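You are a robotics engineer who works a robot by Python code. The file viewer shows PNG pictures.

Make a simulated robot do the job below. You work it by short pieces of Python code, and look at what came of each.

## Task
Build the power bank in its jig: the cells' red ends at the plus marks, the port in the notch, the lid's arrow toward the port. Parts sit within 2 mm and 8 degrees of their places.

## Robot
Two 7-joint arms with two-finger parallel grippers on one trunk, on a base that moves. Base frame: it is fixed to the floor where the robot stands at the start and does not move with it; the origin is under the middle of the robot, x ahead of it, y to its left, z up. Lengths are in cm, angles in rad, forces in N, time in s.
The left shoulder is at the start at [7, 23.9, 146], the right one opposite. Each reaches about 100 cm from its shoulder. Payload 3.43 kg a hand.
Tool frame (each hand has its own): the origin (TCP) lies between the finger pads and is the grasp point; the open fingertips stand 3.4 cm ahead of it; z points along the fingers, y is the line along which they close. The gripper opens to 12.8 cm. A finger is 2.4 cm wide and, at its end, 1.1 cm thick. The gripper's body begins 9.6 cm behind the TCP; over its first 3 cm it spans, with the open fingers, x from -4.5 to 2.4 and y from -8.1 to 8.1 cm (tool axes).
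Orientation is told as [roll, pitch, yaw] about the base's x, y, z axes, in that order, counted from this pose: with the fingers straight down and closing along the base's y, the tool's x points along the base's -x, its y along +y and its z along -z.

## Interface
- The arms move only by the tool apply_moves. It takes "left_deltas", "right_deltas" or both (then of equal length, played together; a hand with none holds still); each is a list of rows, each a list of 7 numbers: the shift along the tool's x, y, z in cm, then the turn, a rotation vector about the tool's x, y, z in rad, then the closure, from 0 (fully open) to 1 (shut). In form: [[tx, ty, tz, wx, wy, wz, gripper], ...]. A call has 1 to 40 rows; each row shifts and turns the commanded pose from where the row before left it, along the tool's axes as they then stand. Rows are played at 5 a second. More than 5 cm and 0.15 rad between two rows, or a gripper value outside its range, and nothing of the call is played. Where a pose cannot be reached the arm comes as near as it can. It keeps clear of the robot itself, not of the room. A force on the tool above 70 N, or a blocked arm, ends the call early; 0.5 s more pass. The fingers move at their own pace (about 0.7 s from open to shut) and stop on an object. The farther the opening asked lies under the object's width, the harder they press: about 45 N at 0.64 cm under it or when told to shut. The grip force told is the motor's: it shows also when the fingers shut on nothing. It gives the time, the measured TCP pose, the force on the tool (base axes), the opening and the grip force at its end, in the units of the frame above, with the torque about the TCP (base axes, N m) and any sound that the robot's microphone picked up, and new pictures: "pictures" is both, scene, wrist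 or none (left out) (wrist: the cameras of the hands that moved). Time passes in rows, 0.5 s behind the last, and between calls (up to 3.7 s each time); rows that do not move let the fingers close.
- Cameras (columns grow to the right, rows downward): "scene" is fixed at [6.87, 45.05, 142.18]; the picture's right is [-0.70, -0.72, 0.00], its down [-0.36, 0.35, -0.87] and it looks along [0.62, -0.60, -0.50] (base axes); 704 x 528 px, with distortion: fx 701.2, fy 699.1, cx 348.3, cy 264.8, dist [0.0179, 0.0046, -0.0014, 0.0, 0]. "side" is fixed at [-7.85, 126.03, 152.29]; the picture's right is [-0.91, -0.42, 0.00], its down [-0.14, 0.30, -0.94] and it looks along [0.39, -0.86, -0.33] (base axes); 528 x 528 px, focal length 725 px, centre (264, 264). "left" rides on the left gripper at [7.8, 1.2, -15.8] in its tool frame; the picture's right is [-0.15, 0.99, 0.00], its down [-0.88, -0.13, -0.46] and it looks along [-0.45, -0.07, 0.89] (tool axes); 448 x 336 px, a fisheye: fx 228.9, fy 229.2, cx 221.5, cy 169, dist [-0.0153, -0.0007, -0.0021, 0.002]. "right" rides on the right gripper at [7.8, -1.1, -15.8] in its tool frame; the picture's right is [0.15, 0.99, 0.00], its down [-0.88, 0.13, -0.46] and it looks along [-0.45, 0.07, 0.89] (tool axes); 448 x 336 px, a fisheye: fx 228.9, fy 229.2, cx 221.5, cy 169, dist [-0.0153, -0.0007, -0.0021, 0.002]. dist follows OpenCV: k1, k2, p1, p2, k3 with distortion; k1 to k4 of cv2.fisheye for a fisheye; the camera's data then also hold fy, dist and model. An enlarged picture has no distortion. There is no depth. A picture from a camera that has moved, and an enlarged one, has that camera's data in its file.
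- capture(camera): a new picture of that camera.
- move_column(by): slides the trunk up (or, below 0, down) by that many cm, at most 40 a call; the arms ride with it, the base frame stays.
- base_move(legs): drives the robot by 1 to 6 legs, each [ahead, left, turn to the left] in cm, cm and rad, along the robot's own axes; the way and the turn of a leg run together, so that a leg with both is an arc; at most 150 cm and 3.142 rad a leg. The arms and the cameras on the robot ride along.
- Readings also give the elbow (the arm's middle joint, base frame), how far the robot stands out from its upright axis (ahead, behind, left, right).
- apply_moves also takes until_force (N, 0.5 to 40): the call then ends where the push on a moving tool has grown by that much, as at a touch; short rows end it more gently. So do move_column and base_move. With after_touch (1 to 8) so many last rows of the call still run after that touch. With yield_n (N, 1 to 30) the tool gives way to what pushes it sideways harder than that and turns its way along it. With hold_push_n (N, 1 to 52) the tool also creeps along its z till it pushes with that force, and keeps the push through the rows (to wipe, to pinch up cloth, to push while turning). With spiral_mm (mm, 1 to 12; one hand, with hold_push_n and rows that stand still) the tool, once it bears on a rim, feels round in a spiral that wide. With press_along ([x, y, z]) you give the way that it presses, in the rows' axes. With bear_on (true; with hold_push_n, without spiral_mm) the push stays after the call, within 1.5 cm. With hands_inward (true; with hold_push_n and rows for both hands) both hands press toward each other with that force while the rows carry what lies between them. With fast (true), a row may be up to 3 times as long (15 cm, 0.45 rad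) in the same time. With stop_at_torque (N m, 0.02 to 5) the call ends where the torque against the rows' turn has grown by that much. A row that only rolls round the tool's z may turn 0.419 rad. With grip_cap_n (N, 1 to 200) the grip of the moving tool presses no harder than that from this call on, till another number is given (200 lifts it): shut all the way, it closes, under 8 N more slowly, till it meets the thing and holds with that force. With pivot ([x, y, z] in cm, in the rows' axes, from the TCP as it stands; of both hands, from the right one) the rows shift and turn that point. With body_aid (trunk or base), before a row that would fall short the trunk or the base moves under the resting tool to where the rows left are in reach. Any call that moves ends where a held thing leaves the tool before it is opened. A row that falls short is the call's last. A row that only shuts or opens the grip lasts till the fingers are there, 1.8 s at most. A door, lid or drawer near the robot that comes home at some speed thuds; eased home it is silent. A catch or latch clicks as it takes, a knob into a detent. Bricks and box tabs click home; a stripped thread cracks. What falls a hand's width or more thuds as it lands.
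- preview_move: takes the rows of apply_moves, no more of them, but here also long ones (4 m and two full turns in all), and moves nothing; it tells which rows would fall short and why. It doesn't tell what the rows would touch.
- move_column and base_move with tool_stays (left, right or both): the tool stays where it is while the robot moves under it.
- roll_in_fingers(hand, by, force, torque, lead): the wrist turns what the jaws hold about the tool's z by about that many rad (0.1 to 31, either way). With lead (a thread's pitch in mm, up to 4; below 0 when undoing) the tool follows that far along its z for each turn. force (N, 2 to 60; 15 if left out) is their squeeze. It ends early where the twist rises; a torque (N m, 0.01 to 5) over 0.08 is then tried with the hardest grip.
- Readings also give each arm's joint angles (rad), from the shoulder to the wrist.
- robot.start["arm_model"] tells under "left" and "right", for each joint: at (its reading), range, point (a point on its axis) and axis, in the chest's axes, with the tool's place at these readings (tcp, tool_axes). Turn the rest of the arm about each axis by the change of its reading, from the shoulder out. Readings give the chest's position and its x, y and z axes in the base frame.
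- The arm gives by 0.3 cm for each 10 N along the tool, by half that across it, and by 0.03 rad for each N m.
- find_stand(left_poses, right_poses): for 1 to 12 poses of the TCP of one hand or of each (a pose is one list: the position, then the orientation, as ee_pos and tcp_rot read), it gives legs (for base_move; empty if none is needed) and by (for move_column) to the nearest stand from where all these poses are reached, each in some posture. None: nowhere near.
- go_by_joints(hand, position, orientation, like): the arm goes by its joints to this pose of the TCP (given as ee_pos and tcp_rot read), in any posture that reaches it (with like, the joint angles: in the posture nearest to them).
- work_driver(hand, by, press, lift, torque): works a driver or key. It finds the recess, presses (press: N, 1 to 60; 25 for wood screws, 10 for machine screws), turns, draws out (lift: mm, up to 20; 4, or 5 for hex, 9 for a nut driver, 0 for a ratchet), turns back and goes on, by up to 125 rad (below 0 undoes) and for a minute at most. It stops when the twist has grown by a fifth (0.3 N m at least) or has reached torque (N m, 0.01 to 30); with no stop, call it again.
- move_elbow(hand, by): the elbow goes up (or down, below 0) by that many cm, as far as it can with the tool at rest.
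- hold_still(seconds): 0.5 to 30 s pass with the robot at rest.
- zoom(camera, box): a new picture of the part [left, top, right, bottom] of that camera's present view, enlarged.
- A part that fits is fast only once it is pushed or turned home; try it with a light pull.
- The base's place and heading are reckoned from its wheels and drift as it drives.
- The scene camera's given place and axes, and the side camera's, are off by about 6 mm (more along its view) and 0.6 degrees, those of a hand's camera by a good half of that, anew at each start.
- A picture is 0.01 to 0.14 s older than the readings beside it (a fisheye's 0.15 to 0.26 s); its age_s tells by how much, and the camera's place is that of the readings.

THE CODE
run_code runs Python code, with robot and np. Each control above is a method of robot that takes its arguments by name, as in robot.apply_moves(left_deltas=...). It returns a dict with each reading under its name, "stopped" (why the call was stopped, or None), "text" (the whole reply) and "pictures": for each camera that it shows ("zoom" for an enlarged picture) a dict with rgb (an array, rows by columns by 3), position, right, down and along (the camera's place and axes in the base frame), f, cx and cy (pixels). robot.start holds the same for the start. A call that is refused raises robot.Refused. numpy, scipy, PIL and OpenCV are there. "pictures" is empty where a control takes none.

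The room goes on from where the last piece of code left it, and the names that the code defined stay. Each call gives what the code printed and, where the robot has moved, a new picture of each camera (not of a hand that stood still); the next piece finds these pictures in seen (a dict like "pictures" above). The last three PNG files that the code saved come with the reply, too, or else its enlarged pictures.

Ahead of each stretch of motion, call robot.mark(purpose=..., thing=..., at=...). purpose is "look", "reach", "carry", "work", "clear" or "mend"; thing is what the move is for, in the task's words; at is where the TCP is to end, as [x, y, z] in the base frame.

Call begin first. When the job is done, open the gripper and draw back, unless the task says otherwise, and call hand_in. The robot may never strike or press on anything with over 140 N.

Request:
begin()

```text
The code runs in /workdir/runs/start0.
time: 0.0
left_ee_pos: [55.83, 22.53, 120.1]
left_tcp_rot: [-0.001, 0.001, 0.0]
left_force: [0.6, -0.2, 0.3]
left_ft_torque: [0.05, 0.01, 0.0]
left_gripper_width: 12.78
left_grip_force: 0.0
left_joint angles: [1.543, 0.796, -1.588, 1.97, -1.606, 1.541, -1.969]
left_elbow: [39.39, 52.02, 144.81]
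right_ee_pos: [65.88, -28.38, 99.89]
right_tcp_rot: [0.0, 0.001, 0.0]
right_force: [-0.6, 0.3, 0.3]
right_ft_torque: [0.04, 0.01, -0.01]
right_gripper_width: 12.79
right_grip_force: 0.1
right_joint angles: [0.602, 0.199, -0.161, 1.417, 0.278, -1.983, 0.136]
right_elbow: [33.59, -31.89, 113.0]
trunk travel left (down, up): [-94.0, 0.0]
robot x, y, heading: [0.12, -0.09, -0.003]
stands out: [70.7, 29.9, 59.3, 38.4]
chest position: [0.67, 0.08, 146.0]
chest axes: [[1.0, 0.0, -0.0042], [0.0, 1.0, -0.0005], [0.0042, 0.0005, 1.0]]
at 0 s; pictures: scene, right, left, side
```

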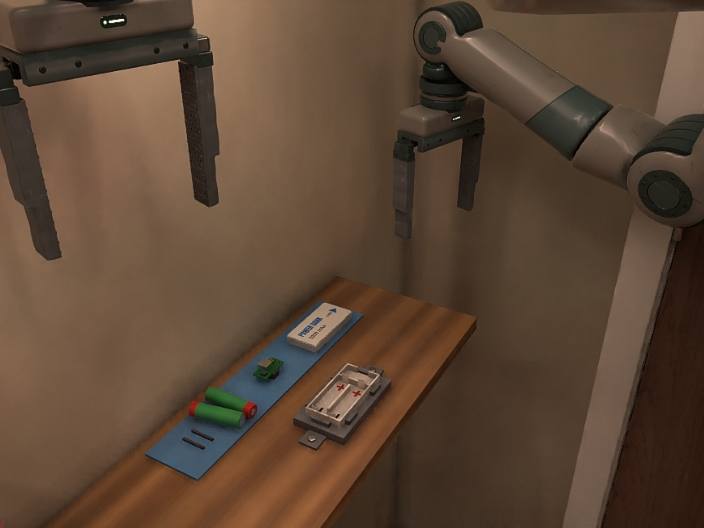

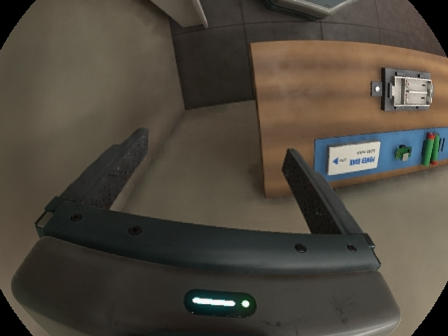

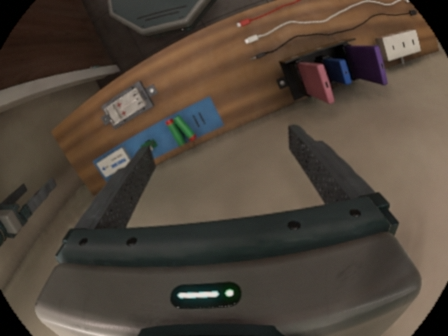

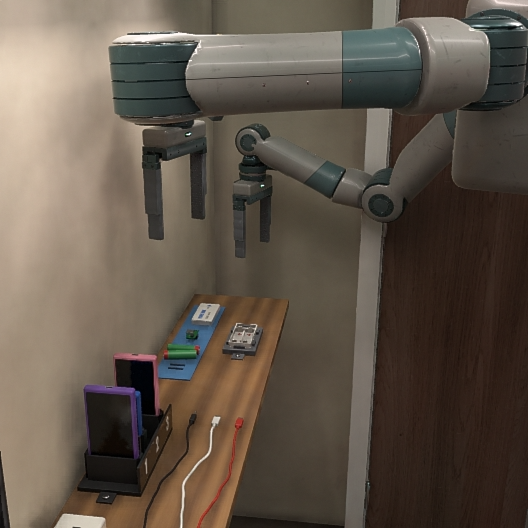

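```python
import json
print({k:(v if k not in('pictures','text','arm_model') else '...') for k,v in robot.start.items()})
print(robot.start['arm_model'])
for k,p in robot.start['pictures'].items():
    print(k,{a:b for a,b in p.items() if a!='rgb'})
z1=robot.zoom(camera='scene',box=[280,345,410,460])
z2=robot.zoom(camera='scene',box=[160,345,300,465])
z3=robot.zoom(camera='scene',box=[245,290,365,390])
print(z1['text'])
```

```text
{'stopped': None, 'text': '...', 'time': 0.0, 'left_ee_pos': [55.83, 22.53, 120.1], 'left_tcp_rot': [-0.001, 0.001, 0.0], 'left_force': [0.6, -0.2, 0.3], 'left_ft_torque': [0.05, 0.01, 0.0], 'left_gripper_width': 12.78, 'left_grip_force': 0.0, 'left_joint angles': [1.543, 0.796, -1.588, 1.97, -1.606, 1.541, -1.969], 'left_elbow': [39.39, 52.02, 144.81], 'right_ee_pos': [65.88, -28.38, 99.89], 'right_tcp_rot': [0.0, 0.001, 0.0], 'right_force': [-0.6, 0.3, 0.3], 'right_ft_torque': [0.04, 0.01, -0.01], 'right_gripper_width': 12.79, 'right_grip_force': 0.1, 'right_joint angles': [0.602, 0.199, -0.161, 1.417, 0.278, -1.983, 0.136], 'right_elbow': [33.59, -31.89, 113.0], 'trunk travel left (down, up)': [-94.0, 0.0], 'robot x, y, heading': [0.12, -0.09, -0.003], 'stands out': [70.7, 29.9, 59.3, 38.4], 'chest position': [0.67, 0.08, 146.0], 'chest axes': [[1.0, 0.0, -0.0042], [0.0, 1.0, -0.0005], [0.0042, 0.0005, 1.0]], 'pictures': '...', 'arm_model': '...'}
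{'left': {'at': [1.54217, 0.79639, -1.58842, 1.96978, -1.60605, 1.54165, -1.96821], 'range': [[-1.15192, 2.96706], [-0.40143, 2.56563], [-2.56563, 2.56563], [0.03491, 2.51327], [-2.86234, 2.86234], [-2.00713, 2.00713], [-3.00197, 3.00197]], 'point': [[6.38, 16.26, 0.07], [6.38, 23.88, 0.07], [15.37, 33.06, -0.14], [38.66, 52.22, -0.76], [45.83, 43.55, -1.13], [54.67, 22.45, -1.73], [54.71, 22.45, -7.23]], 'axis': [[0.0, -1.0, -0.0005], [0.0244, -0.0005, 0.9997], [-0.699, -0.7149, 0.0167], [-0.0369, 0.0127, -0.9992], [-0.3864, 0.922, 0.026], [0.9223, 0.3864, 0.0062], [-0.0069, 0.0005, 1.0]], 'slides': [False, False, False, False, False, False, False], 'tcp': [54.84, 22.44, -25.33], 'tool_axes': [[-1.0, 0.0007, -0.0069], [0.0007, 1.0, -0.0005], [0.0069, -0.0005, -1.0]]}, 'right': {'at': [0.60231, 0.19862, -0.16092, 1.41633, 0.27768, -1.98252, 0.13614], 'range': [[-1.15192, 2.96706], [-0.40143, 2.56563], [-2.56563, 2.56563], [0.03491, 2.51327], [-2.86234, 2.86234], [-2.00713, 2.00713], [-3.00197, 3.00197]], 'point': [[6.38, -16.4, 0.06], [6.38, -24.01, 0.05], [13.56, -26.54, -10.3], [33.03, -31.94, -32.71], [44.16, -31.31, -31.19], [64.88, -28.45, -21.89], [64.92, -28.45, -27.39]], 'axis': [[0.0, -1.0, -0.0005], [-0.8216, 0.0003, -0.5701], [0.5588, -0.1969, -0.8056], [0.0207, -0.9678, 0.2509], [0.9051, 0.1247, 0.4064], [0.1363, -0.9907, 0.0005], [0.0069, 0.0004, -1.0]], 'slides': [False, False, False, False, False, False, False], 'tcp': [65.04, -28.44, -45.49], 'tool_axes': [[-1.0, -0.0006, -0.0069], [-0.0006, 1.0, 0.0004], [0.0069, 0.0004, -1.0]]}}
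scene {'position': array([  6.87,  45.05, 142.18]), 'right': array([-0.6961, -0.718 ,  0.    ]), 'down': array([-0.3599,  0.3489, -0.8653]), 'along': array([ 0.6212, -0.6023, -0.5013]), 'f': 701.2, 'cx': 348.3, 'cy': 264.8, 'fy': 699.1, 'dist': array([ 0.0179,  0.0046, -0.0014,  0.    ,  0.    ]), 'model': 'radial', 'age_s': 0.094}
right {'position': array([ 58.08, -29.49, 115.87]), 'right': array([-0.1468,  0.9891,  0.001 ]), 'down': array([0.8809, 0.1303, 0.455 ]), 'along': array([ 0.4499,  0.0677, -0.8905]), 'f': 228.9, 'cx': 221.5, 'cy': 169.0, 'fy': 229.2, 'dist': array([-0.0153, -0.0007, -0.0021,  0.002 ]), 'model': 'fisheye', 'age_s': 0.178}
left {'position': array([ 48.24,  23.79, 135.92]), 'right': array([ 0.1465,  0.9892, -0.0016]), 'down': array([ 0.8813, -0.1299,  0.4543]), 'along': array([ 0.4492, -0.0679, -0.8908]), 'f': 228.9, 'cx': 221.5, 'cy': 169.0, 'fy': 229.2, 'dist': array([-0.0153, -0.0007, -0.0021,  0.002 ]), 'model': 'fisheye', 'age_s': 0.223}
side {'position': array([ -7.85, 126.03, 152.29]), 'right': array([-0.9096, -0.4155,  0.    ]), 'down': array([-0.1376,  0.3012, -0.9436]), 'along': array([ 0.392 , -0.8583, -0.3312]), 'f': 725.3, 'cx': 264.0, 'cy': 264.0, 'age_s': 0.085}
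4.55 times; it has an f, cx and cy of its own
at 0 s; pictures: 002_zoom.png, 003_zoom.png, 004_zoom.png
```

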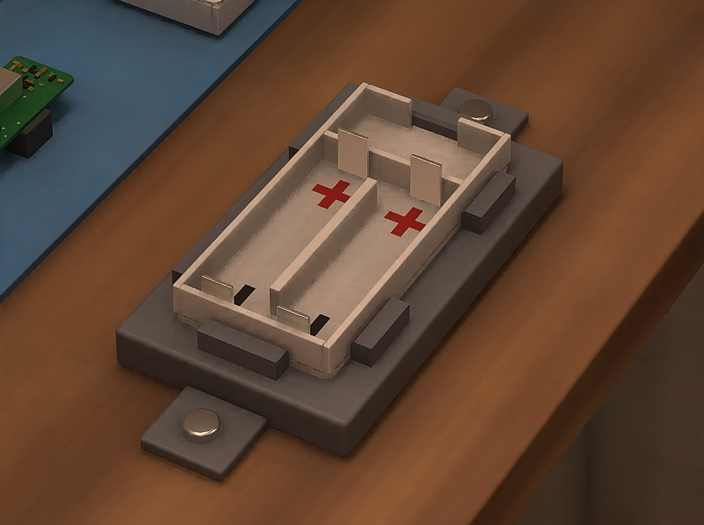

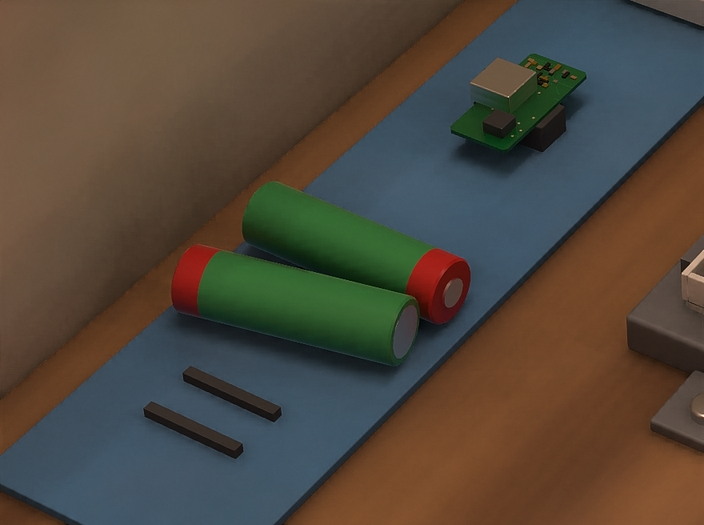

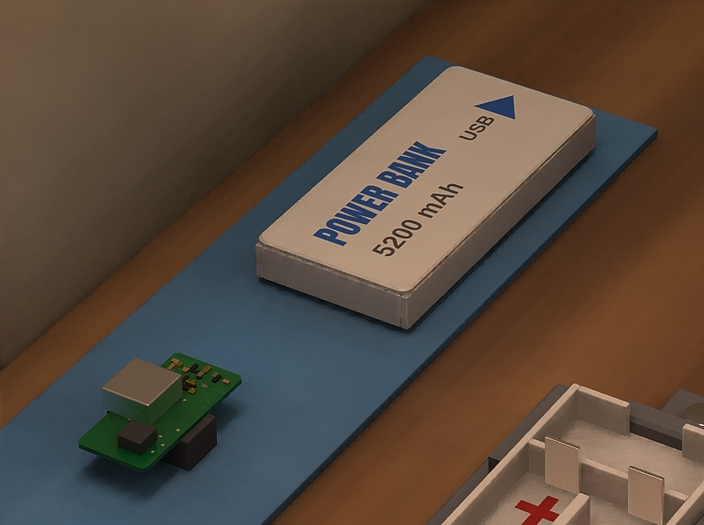

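```python
z4=robot.zoom(camera='side',box=[150,290,280,390])
z5=robot.zoom(camera='right',box=[310,50,448,190])
z6=robot.zoom(camera='left',box=[85,70,235,190])
for z in (z1,z2,z3,z4,z5,z6):
    p=z['pictures']['zoom']; print({a:b for a,b in p.items() if a!='rgb'},p['rgb'].shape)
```

```text
{'position': array([  6.87,  45.05, 142.18]), 'right': array([-0.6961, -0.718 ,  0.    ]), 'down': array([-0.3599,  0.3489, -0.8653]), 'along': array([ 0.6212, -0.6023, -0.5013]), 'f': 3191.2, 'cx': 367.0, 'cy': -366.2, 'age_s': 0.094} (525, 704, 3)
{'position': array([  6.87,  45.05, 142.18]), 'right': array([-0.6961, -0.718 ,  0.    ]), 'down': array([-0.3599,  0.3489, -0.8653]), 'along': array([ 0.6212, -0.6023, -0.5013]), 'f': 3060.2, 'cx': 867.5, 'cy': -351.1, 'age_s': 0.094} (525, 704, 3)
{'position': array([  6.87,  45.05, 142.18]), 'right': array([-0.6961, -0.718 ,  0.    ]), 'down': array([-0.3599,  0.3489, -0.8653]), 'along': array([ 0.6212, -0.6023, -0.5013]), 'f': 3667.3, 'cx': 578.3, 'cy': -132.2, 'age_s': 0.094} (525, 704, 3)
{'position': array([ -7.85, 126.03, 152.29]), 'right': array([-0.9096, -0.4155,  0.    ]), 'down': array([-0.1376,  0.3012, -0.9436]), 'along': array([ 0.392 , -0.8583, -0.3312]), 'f': 2946.0, 'cx': 463.0, 'cy': -44.7, 'age_s': 0.085} (528, 528, 3)
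{'position': array([ 58.08, -29.49, 115.87]), 'right': array([-0.1468,  0.9891,  0.001 ]), 'down': array([0.8809, 0.1303, 0.455 ]), 'along': array([ 0.4499,  0.0677, -0.8905]), 'f': 195.5, 'cx': 28.5, 'cy': 419.1, 'age_s': 0.178} (448, 448, 3)
{'position': array([ 48.24,  23.79, 135.92]), 'right': array([ 0.1465,  0.9892, -0.0016]), 'down': array([ 0.8813, -0.1299,  0.4543]), 'along': array([ 0.4492, -0.0679, -0.8908]), 'f': 555.1, 'cx': 412.6, 'cy': 344.1, 'age_s': 0.223} (448, 448, 3)
at 0 s; pictures: 005_zoom.png, 006_zoom.png, 007_zoom.png
```

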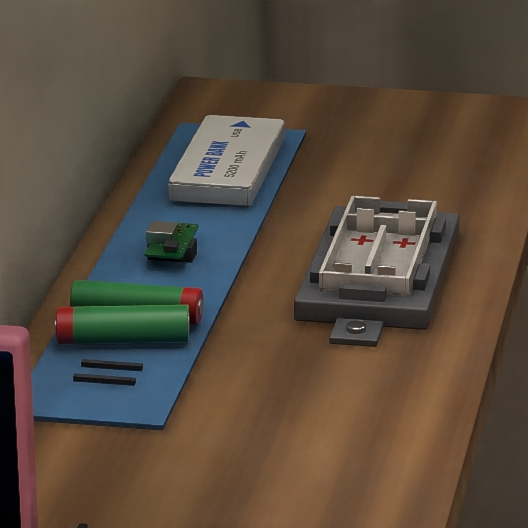

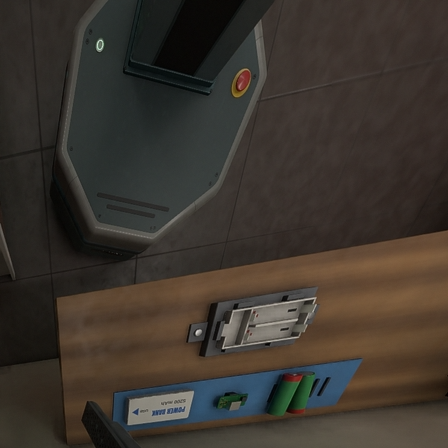

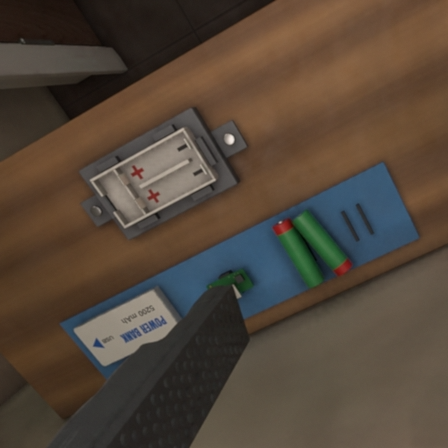

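```python
import cv2
from PIL import Image, ImageDraw
from scipy.spatial.transform import Rotation as Rot
from scipy.optimize import least_squares
np.set_printoptions(precision=3,suppress=True,linewidth=150)
def Z(cam,box):
    return robot.zoom(camera=cam,box=[int(round(b)) for b in box])['pictures']['zoom']
def ray(p,uv):
    u,v=uv
    x=(u-p['cx'])/p['f']; y=(v-p['cy'])/p.get('fy',p['f'])
    if 'dist' in p:
        K=np.array([[p['f'],0,p['cx']],[0,p['fy'],p['cy']],[0,0,1]])
        pt=np.array([[[u,v]]],float)
        if p['model']=='fisheye': x,y=cv2.fisheye.undistortPoints(pt,K,np.array(p['dist'],float))[0,0]
        else: x,y=cv2.undistortPoints(pt,K,np.array(p['dist'],float))[0,0]
    d=np.array(p['along'])+x*np.array(p['right'])+y*np.array(p['down'])
    return np.array(p['position'],float),d/np.linalg.norm(d)
def onz(p,uv,z):
    o,d=ray(p,uv); return o+d*(z-o[2])/d[2]
def proj(p,P):
    P=np.atleast_2d(np.array(P,float)); q=P-p['position']
    c=np.stack([q@p['right'],q@p['down'],q@p['along']],1)
    if 'dist' in p:
        K=np.array([[p['f'],0,p['cx']],[0,p['fy'],p['cy']],[0,0,1]])
        if p['model']=='fisheye': return cv2.fisheye.projectPoints(c[:,None,:],np.zeros(3),np.zeros(3),K,np.array(p['dist'],float))[0][:,0]
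        return cv2.projectPoints(c,np.zeros(3),np.zeros(3),K,np.array(p['dist'],float))[0][:,0]
    return np.stack([p['cx']+p['f']*c[:,0]/c[:,2],p['cy']+p['f']*c[:,1]/c[:,2]],1)
def tri(obs):
    A=np.zeros((3,3));b=np.zeros(3);R=[]
    for p,uv in obs:
        o,d=ray(p,uv);M=np.eye(3)-np.outer(d,d);A+=M;b+=M@o;R.append((o,M))
    X=np.linalg.solve(A,b)
    return X,[round(float(np.linalg.norm(M@(X-o))),2) for o,M in R]
S1=z1['pictures']['zoom'];S2=z2['pictures']['zoom'];S3=z3['pictures']['zoom'];D1=z4['pictures']['zoom'];R1=z5['pictures']['zoom'];L1=z6['pictures']['zoom']
print('bolt',tri([(S1,(201,422)),(D1,(356,325)),(L1,(229,139))]))
print('bolt2',tri([(S1,(476,108)),(R1,(198,332)),(L1,(97,210))]))
print('plus',tri([(S1,(331,195)),(D1,(361,240)),(L1,(153,195))]))
print('plus2',tri([(S1,(404,222)),(D1,(404,242)),(L1,(138,172))]))
Lj=Z('left',[98,73,160,135])
Lc=Z('left',[152,95,214,157])
Rj=Z('right',[366,55,436,125])
```

```text
bolt (array([51.864,  7.416, 85.991]), [0.26, 0.33, 0.08])
bolt2 (array([55.841, -6.11 , 86.038]), [0.45, 0.42, 0.04])
plus (array([55.343, -0.298, 86.672]), [0.32, 0.41, 0.1])
plus2 (array([53.207, -0.912, 86.694]), [0.33, 0.36, 0.03])
at 0 s; pictures: 008_zoom.png, 009_zoom.png, 010_zoom.png
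```

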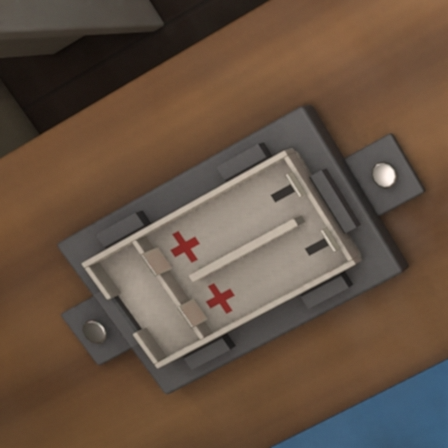

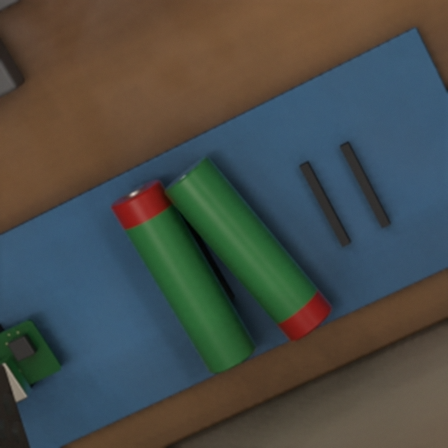

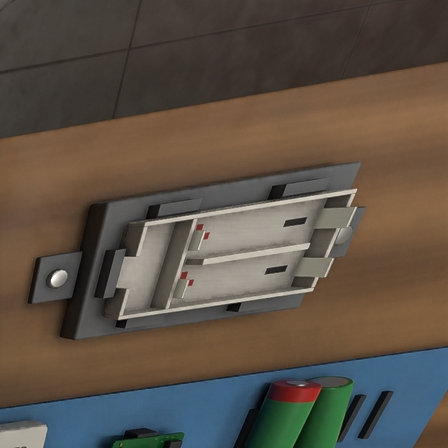

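```python
def up(p,box=None,s=2,name='a.png',grid=None,pts=None,lines=None,gain=1.0):
    im=p['rgb']
    if box is None: box=[0,0,im.shape[1],im.shape[0]]
    x0,y0,x1,y1=box
    c=np.clip(im[y0:y1,x0:x1].astype(float)*gain,0,255).astype(np.uint8)
    c=cv2.resize(c,None,fx=s,fy=s,interpolation=cv2.INTER_CUBIC)
    I=Image.fromarray(c);d=ImageDraw.Draw(I)
    T=lambda u,v:((u-x0+0.5)*s-0.5,(v-y0+0.5)*s-0.5)
    if grid:
        for u in range((x0//grid+1)*grid,x1,grid):
            X=T(u,0)[0]; d.line([(X,0),(X,8)],fill='yellow'); d.text((X+2,8),str(u),fill='yellow')
            for v in range((y0//grid+1)*grid,y1,grid):
                Y=T(0,v)[1]; d.point([(X,Y)],fill='yellow')
        for v in range((y0//grid+1)*grid,y1,grid):
            Y=T(0,v)[1]; d.line([(0,Y),(8,Y)],fill='yellow'); d.text((10,Y-4),str(v),fill='yellow')
    if pts is not None:
        for u,v in pts:
            X,Y=T(u,v); d.ellipse([X-2,Y-2,X+2,Y+2],outline='cyan')
    if lines is not None:
        for L in lines:
            d.line([T(u,v) for u,v in L],fill='cyan',width=1)
    I.save(name)
Sj=Z('scene',[288,355,400,439])
Sb=Z('scene',[230,340,310,400])
Dj=Z('side',[215,310,270,365])
Db=Z('side',[158,320,213,375])
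up(Dj,s=2,name='a.png',grid=50,gain=1.3);up(Db,s=2,name='b.png',grid=50,gain=1.3);up(Sb,s=2,name='c.png',grid=50,gain=1.4)
```

```text
at 0 s; pictures: a.png, b.png, c.png
```

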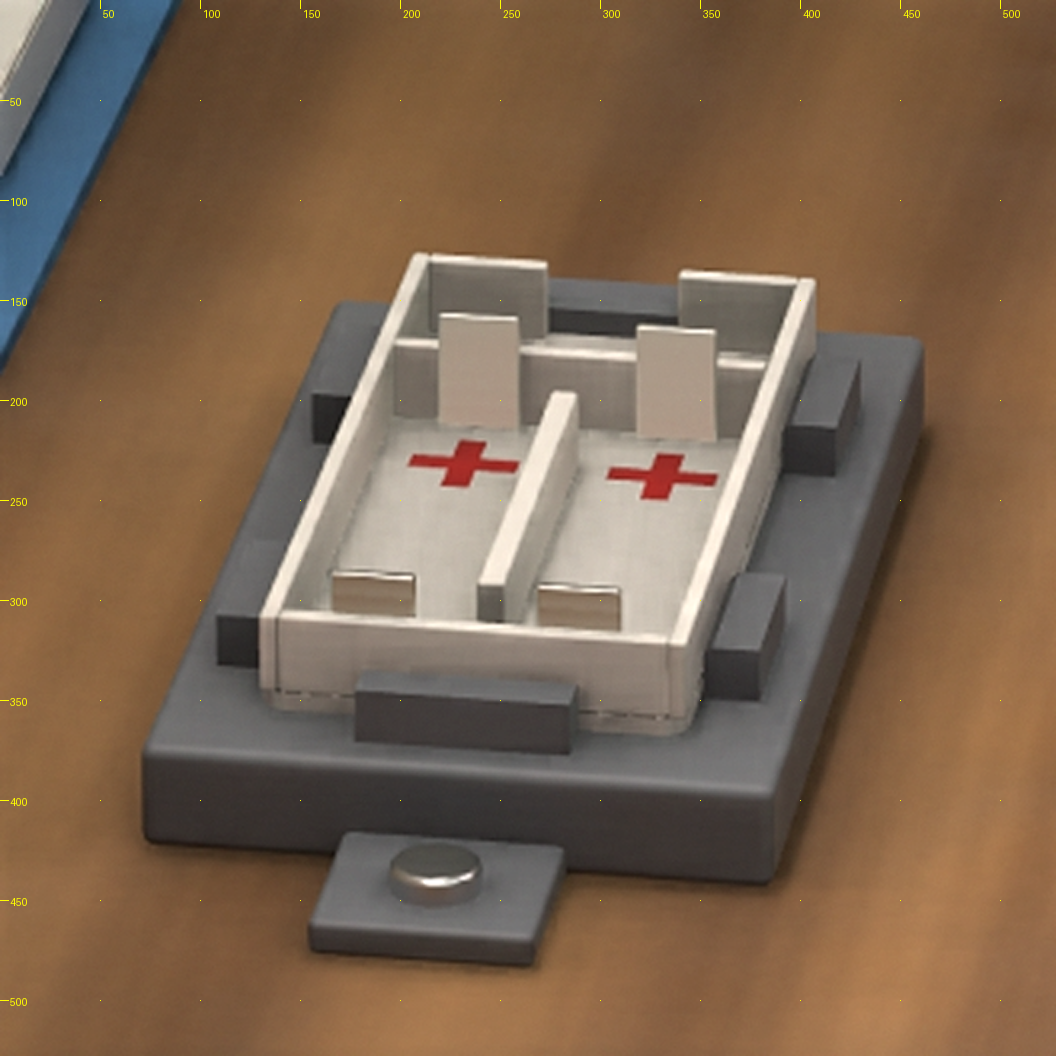

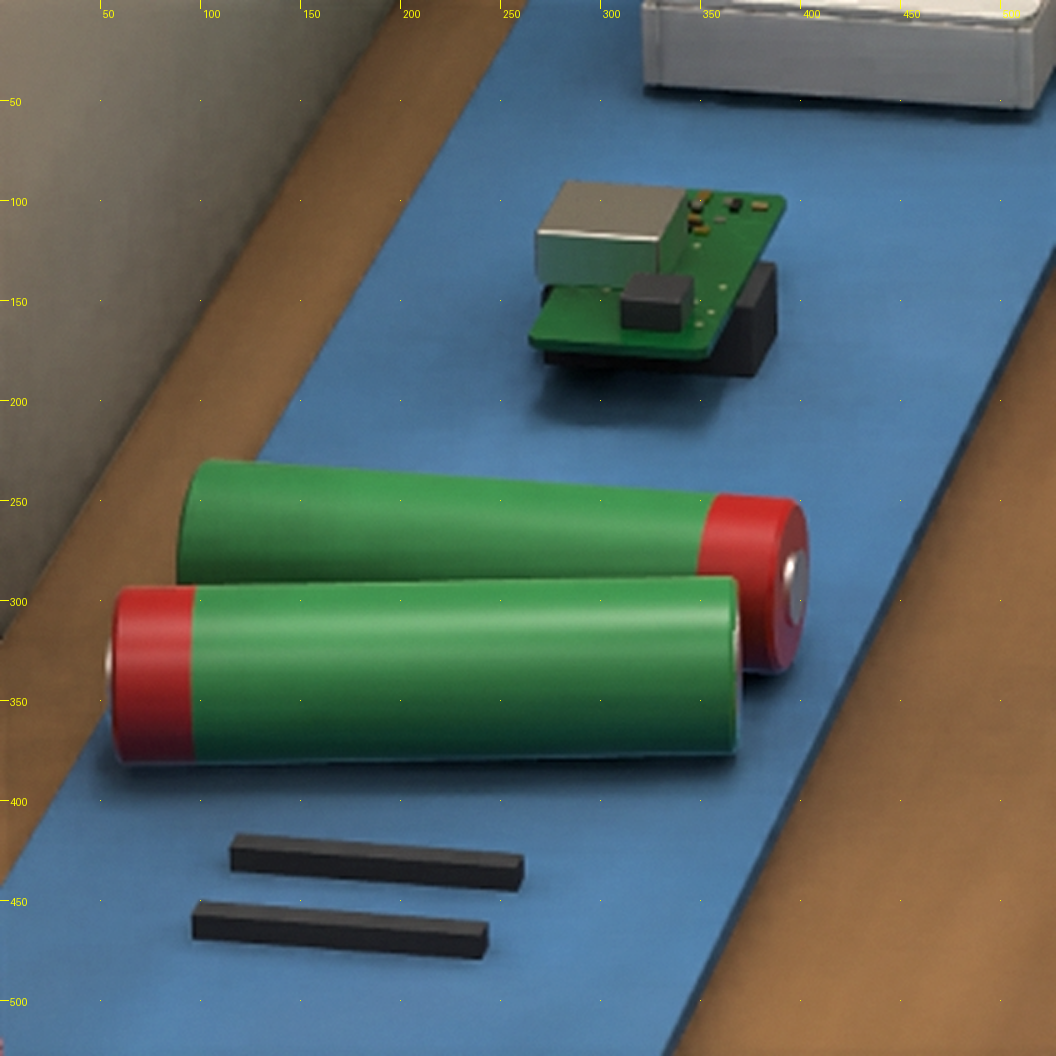

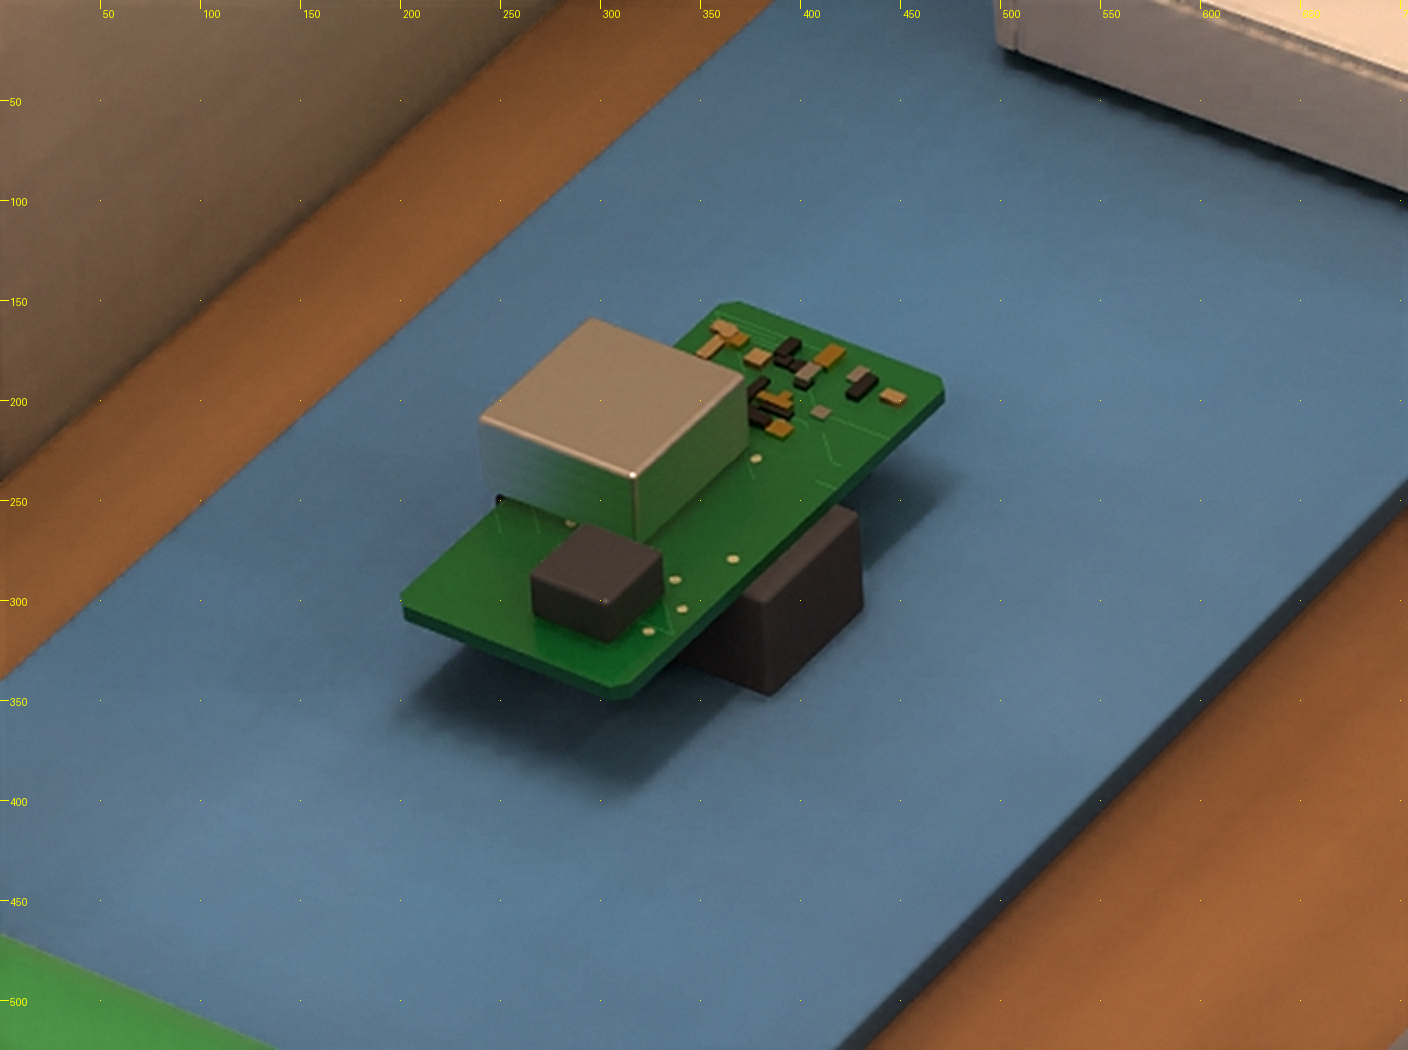

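```python
Rj2=Z('right',[384,68,436,114])
up(Sj,s=2,name='a.png',grid=50,gain=1.5);up(Lj,s=3,name='b.png',grid=50,gain=1.4);up(Rj2,s=3,name='c.png',grid=50,gain=1.4)
```

```text
at 0 s; pictures: a.png, b.png, c.png
```

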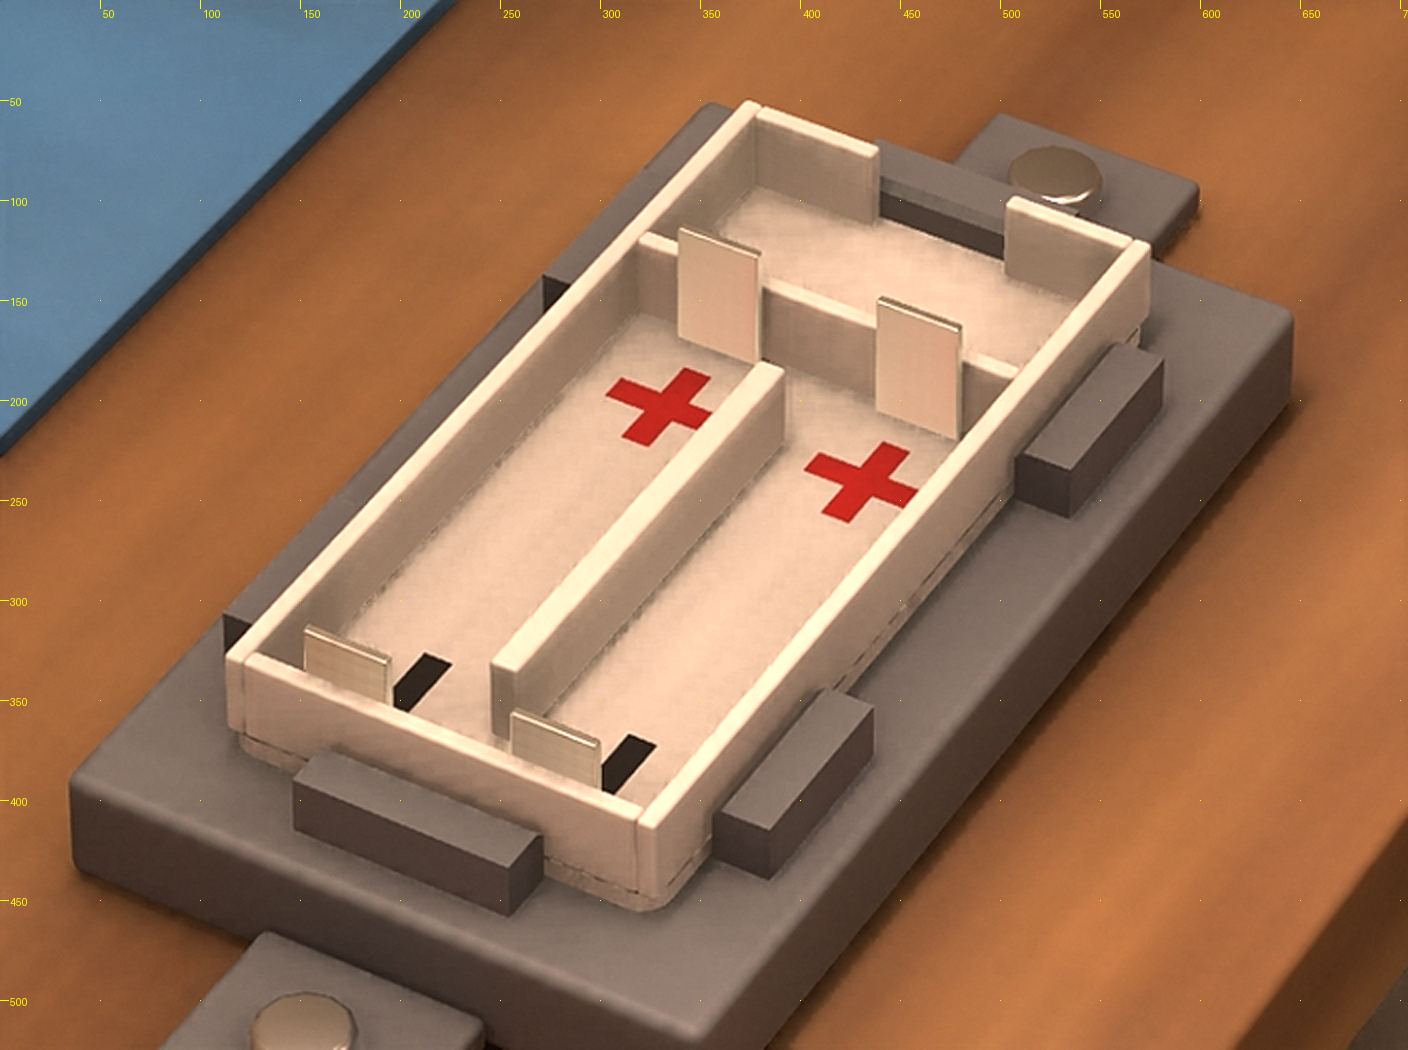

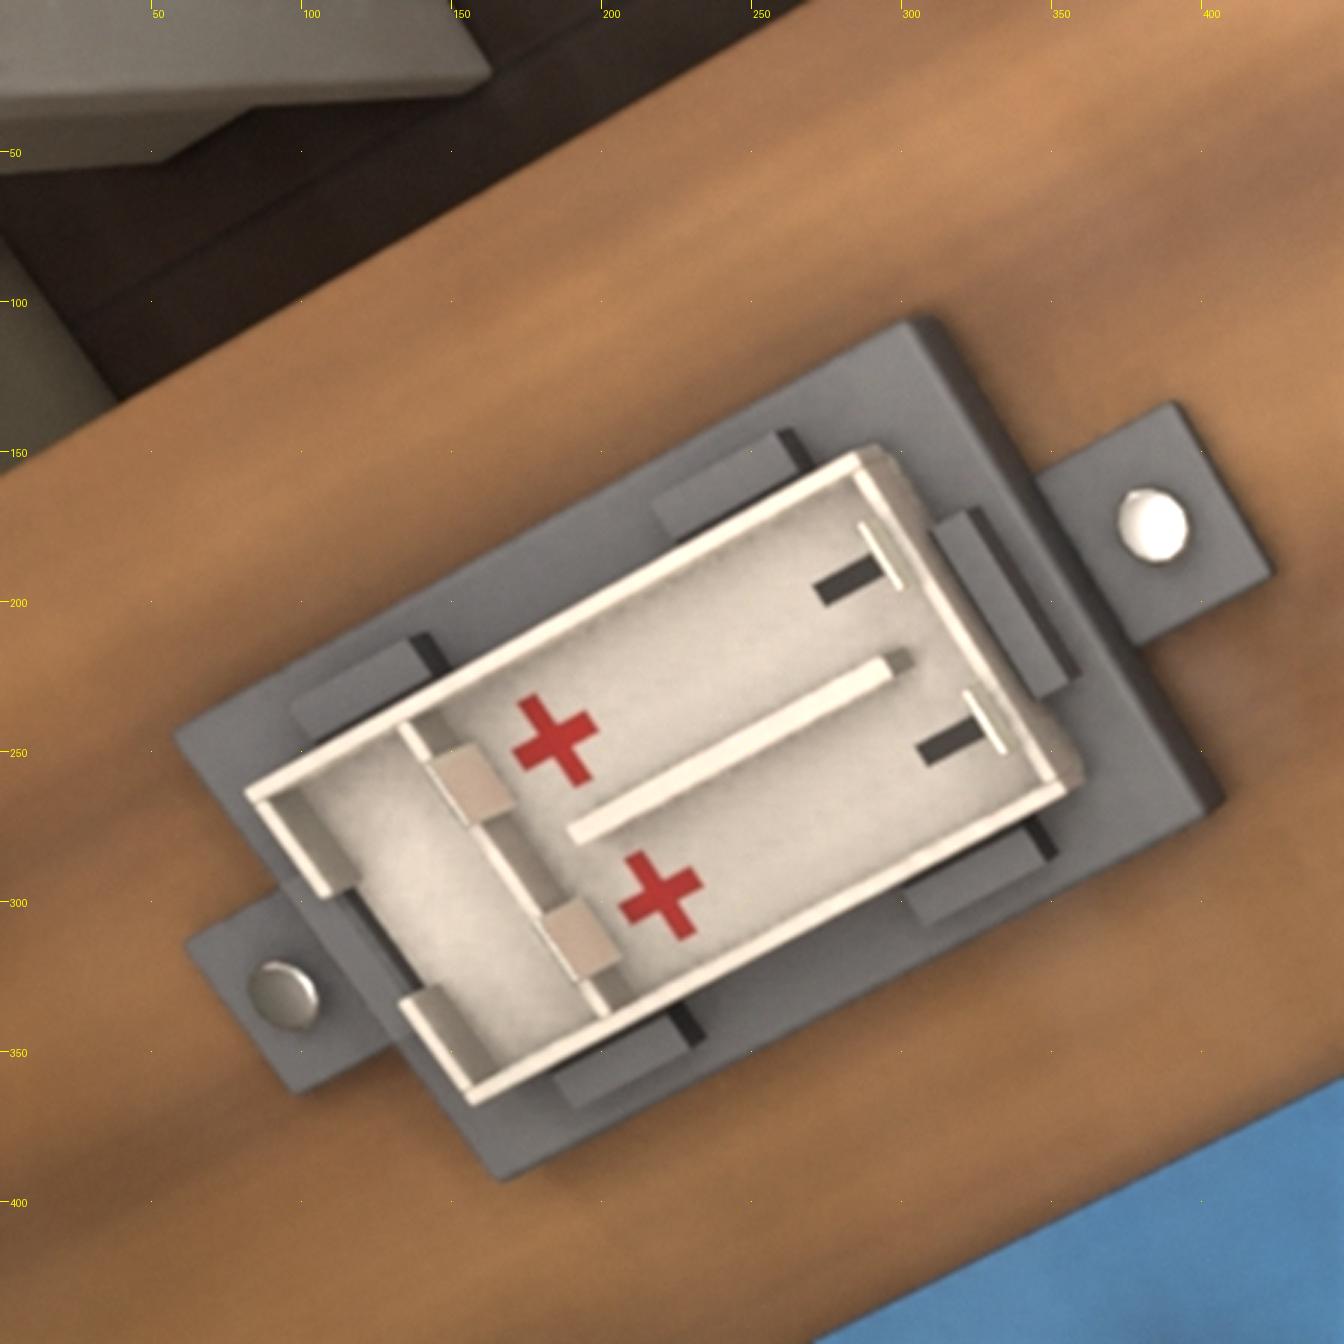

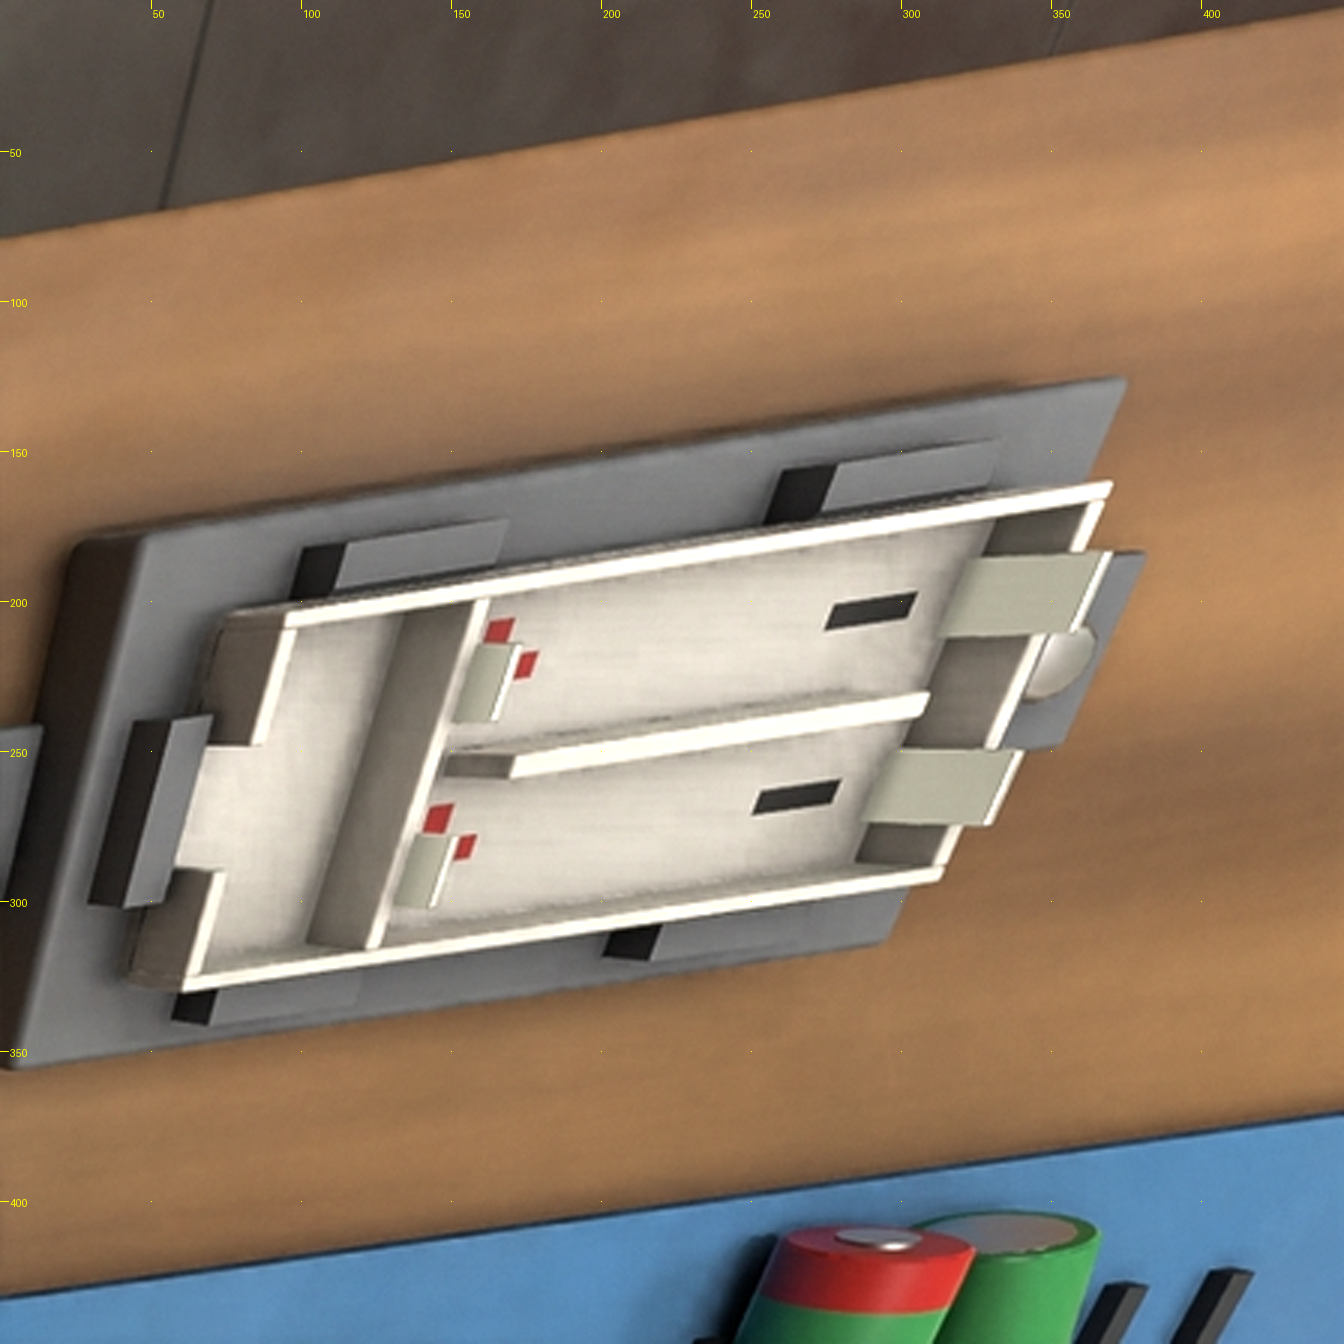

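```python
Sf=Z('scene',[375,160,495,250])
Df=Z('side',[215,195,285,265])
Sl=Z('scene',[270,290,374,368])
up(Sf,s=2,name='a.png',grid=50,gain=1.8);up(Df,s=2,name='b.png',grid=50,gain=1.5);up(Sl,s=2,name='c.png',grid=50,gain=1.4)
```

```text
at 0 s; pictures: a.png, b.png, c.png
```

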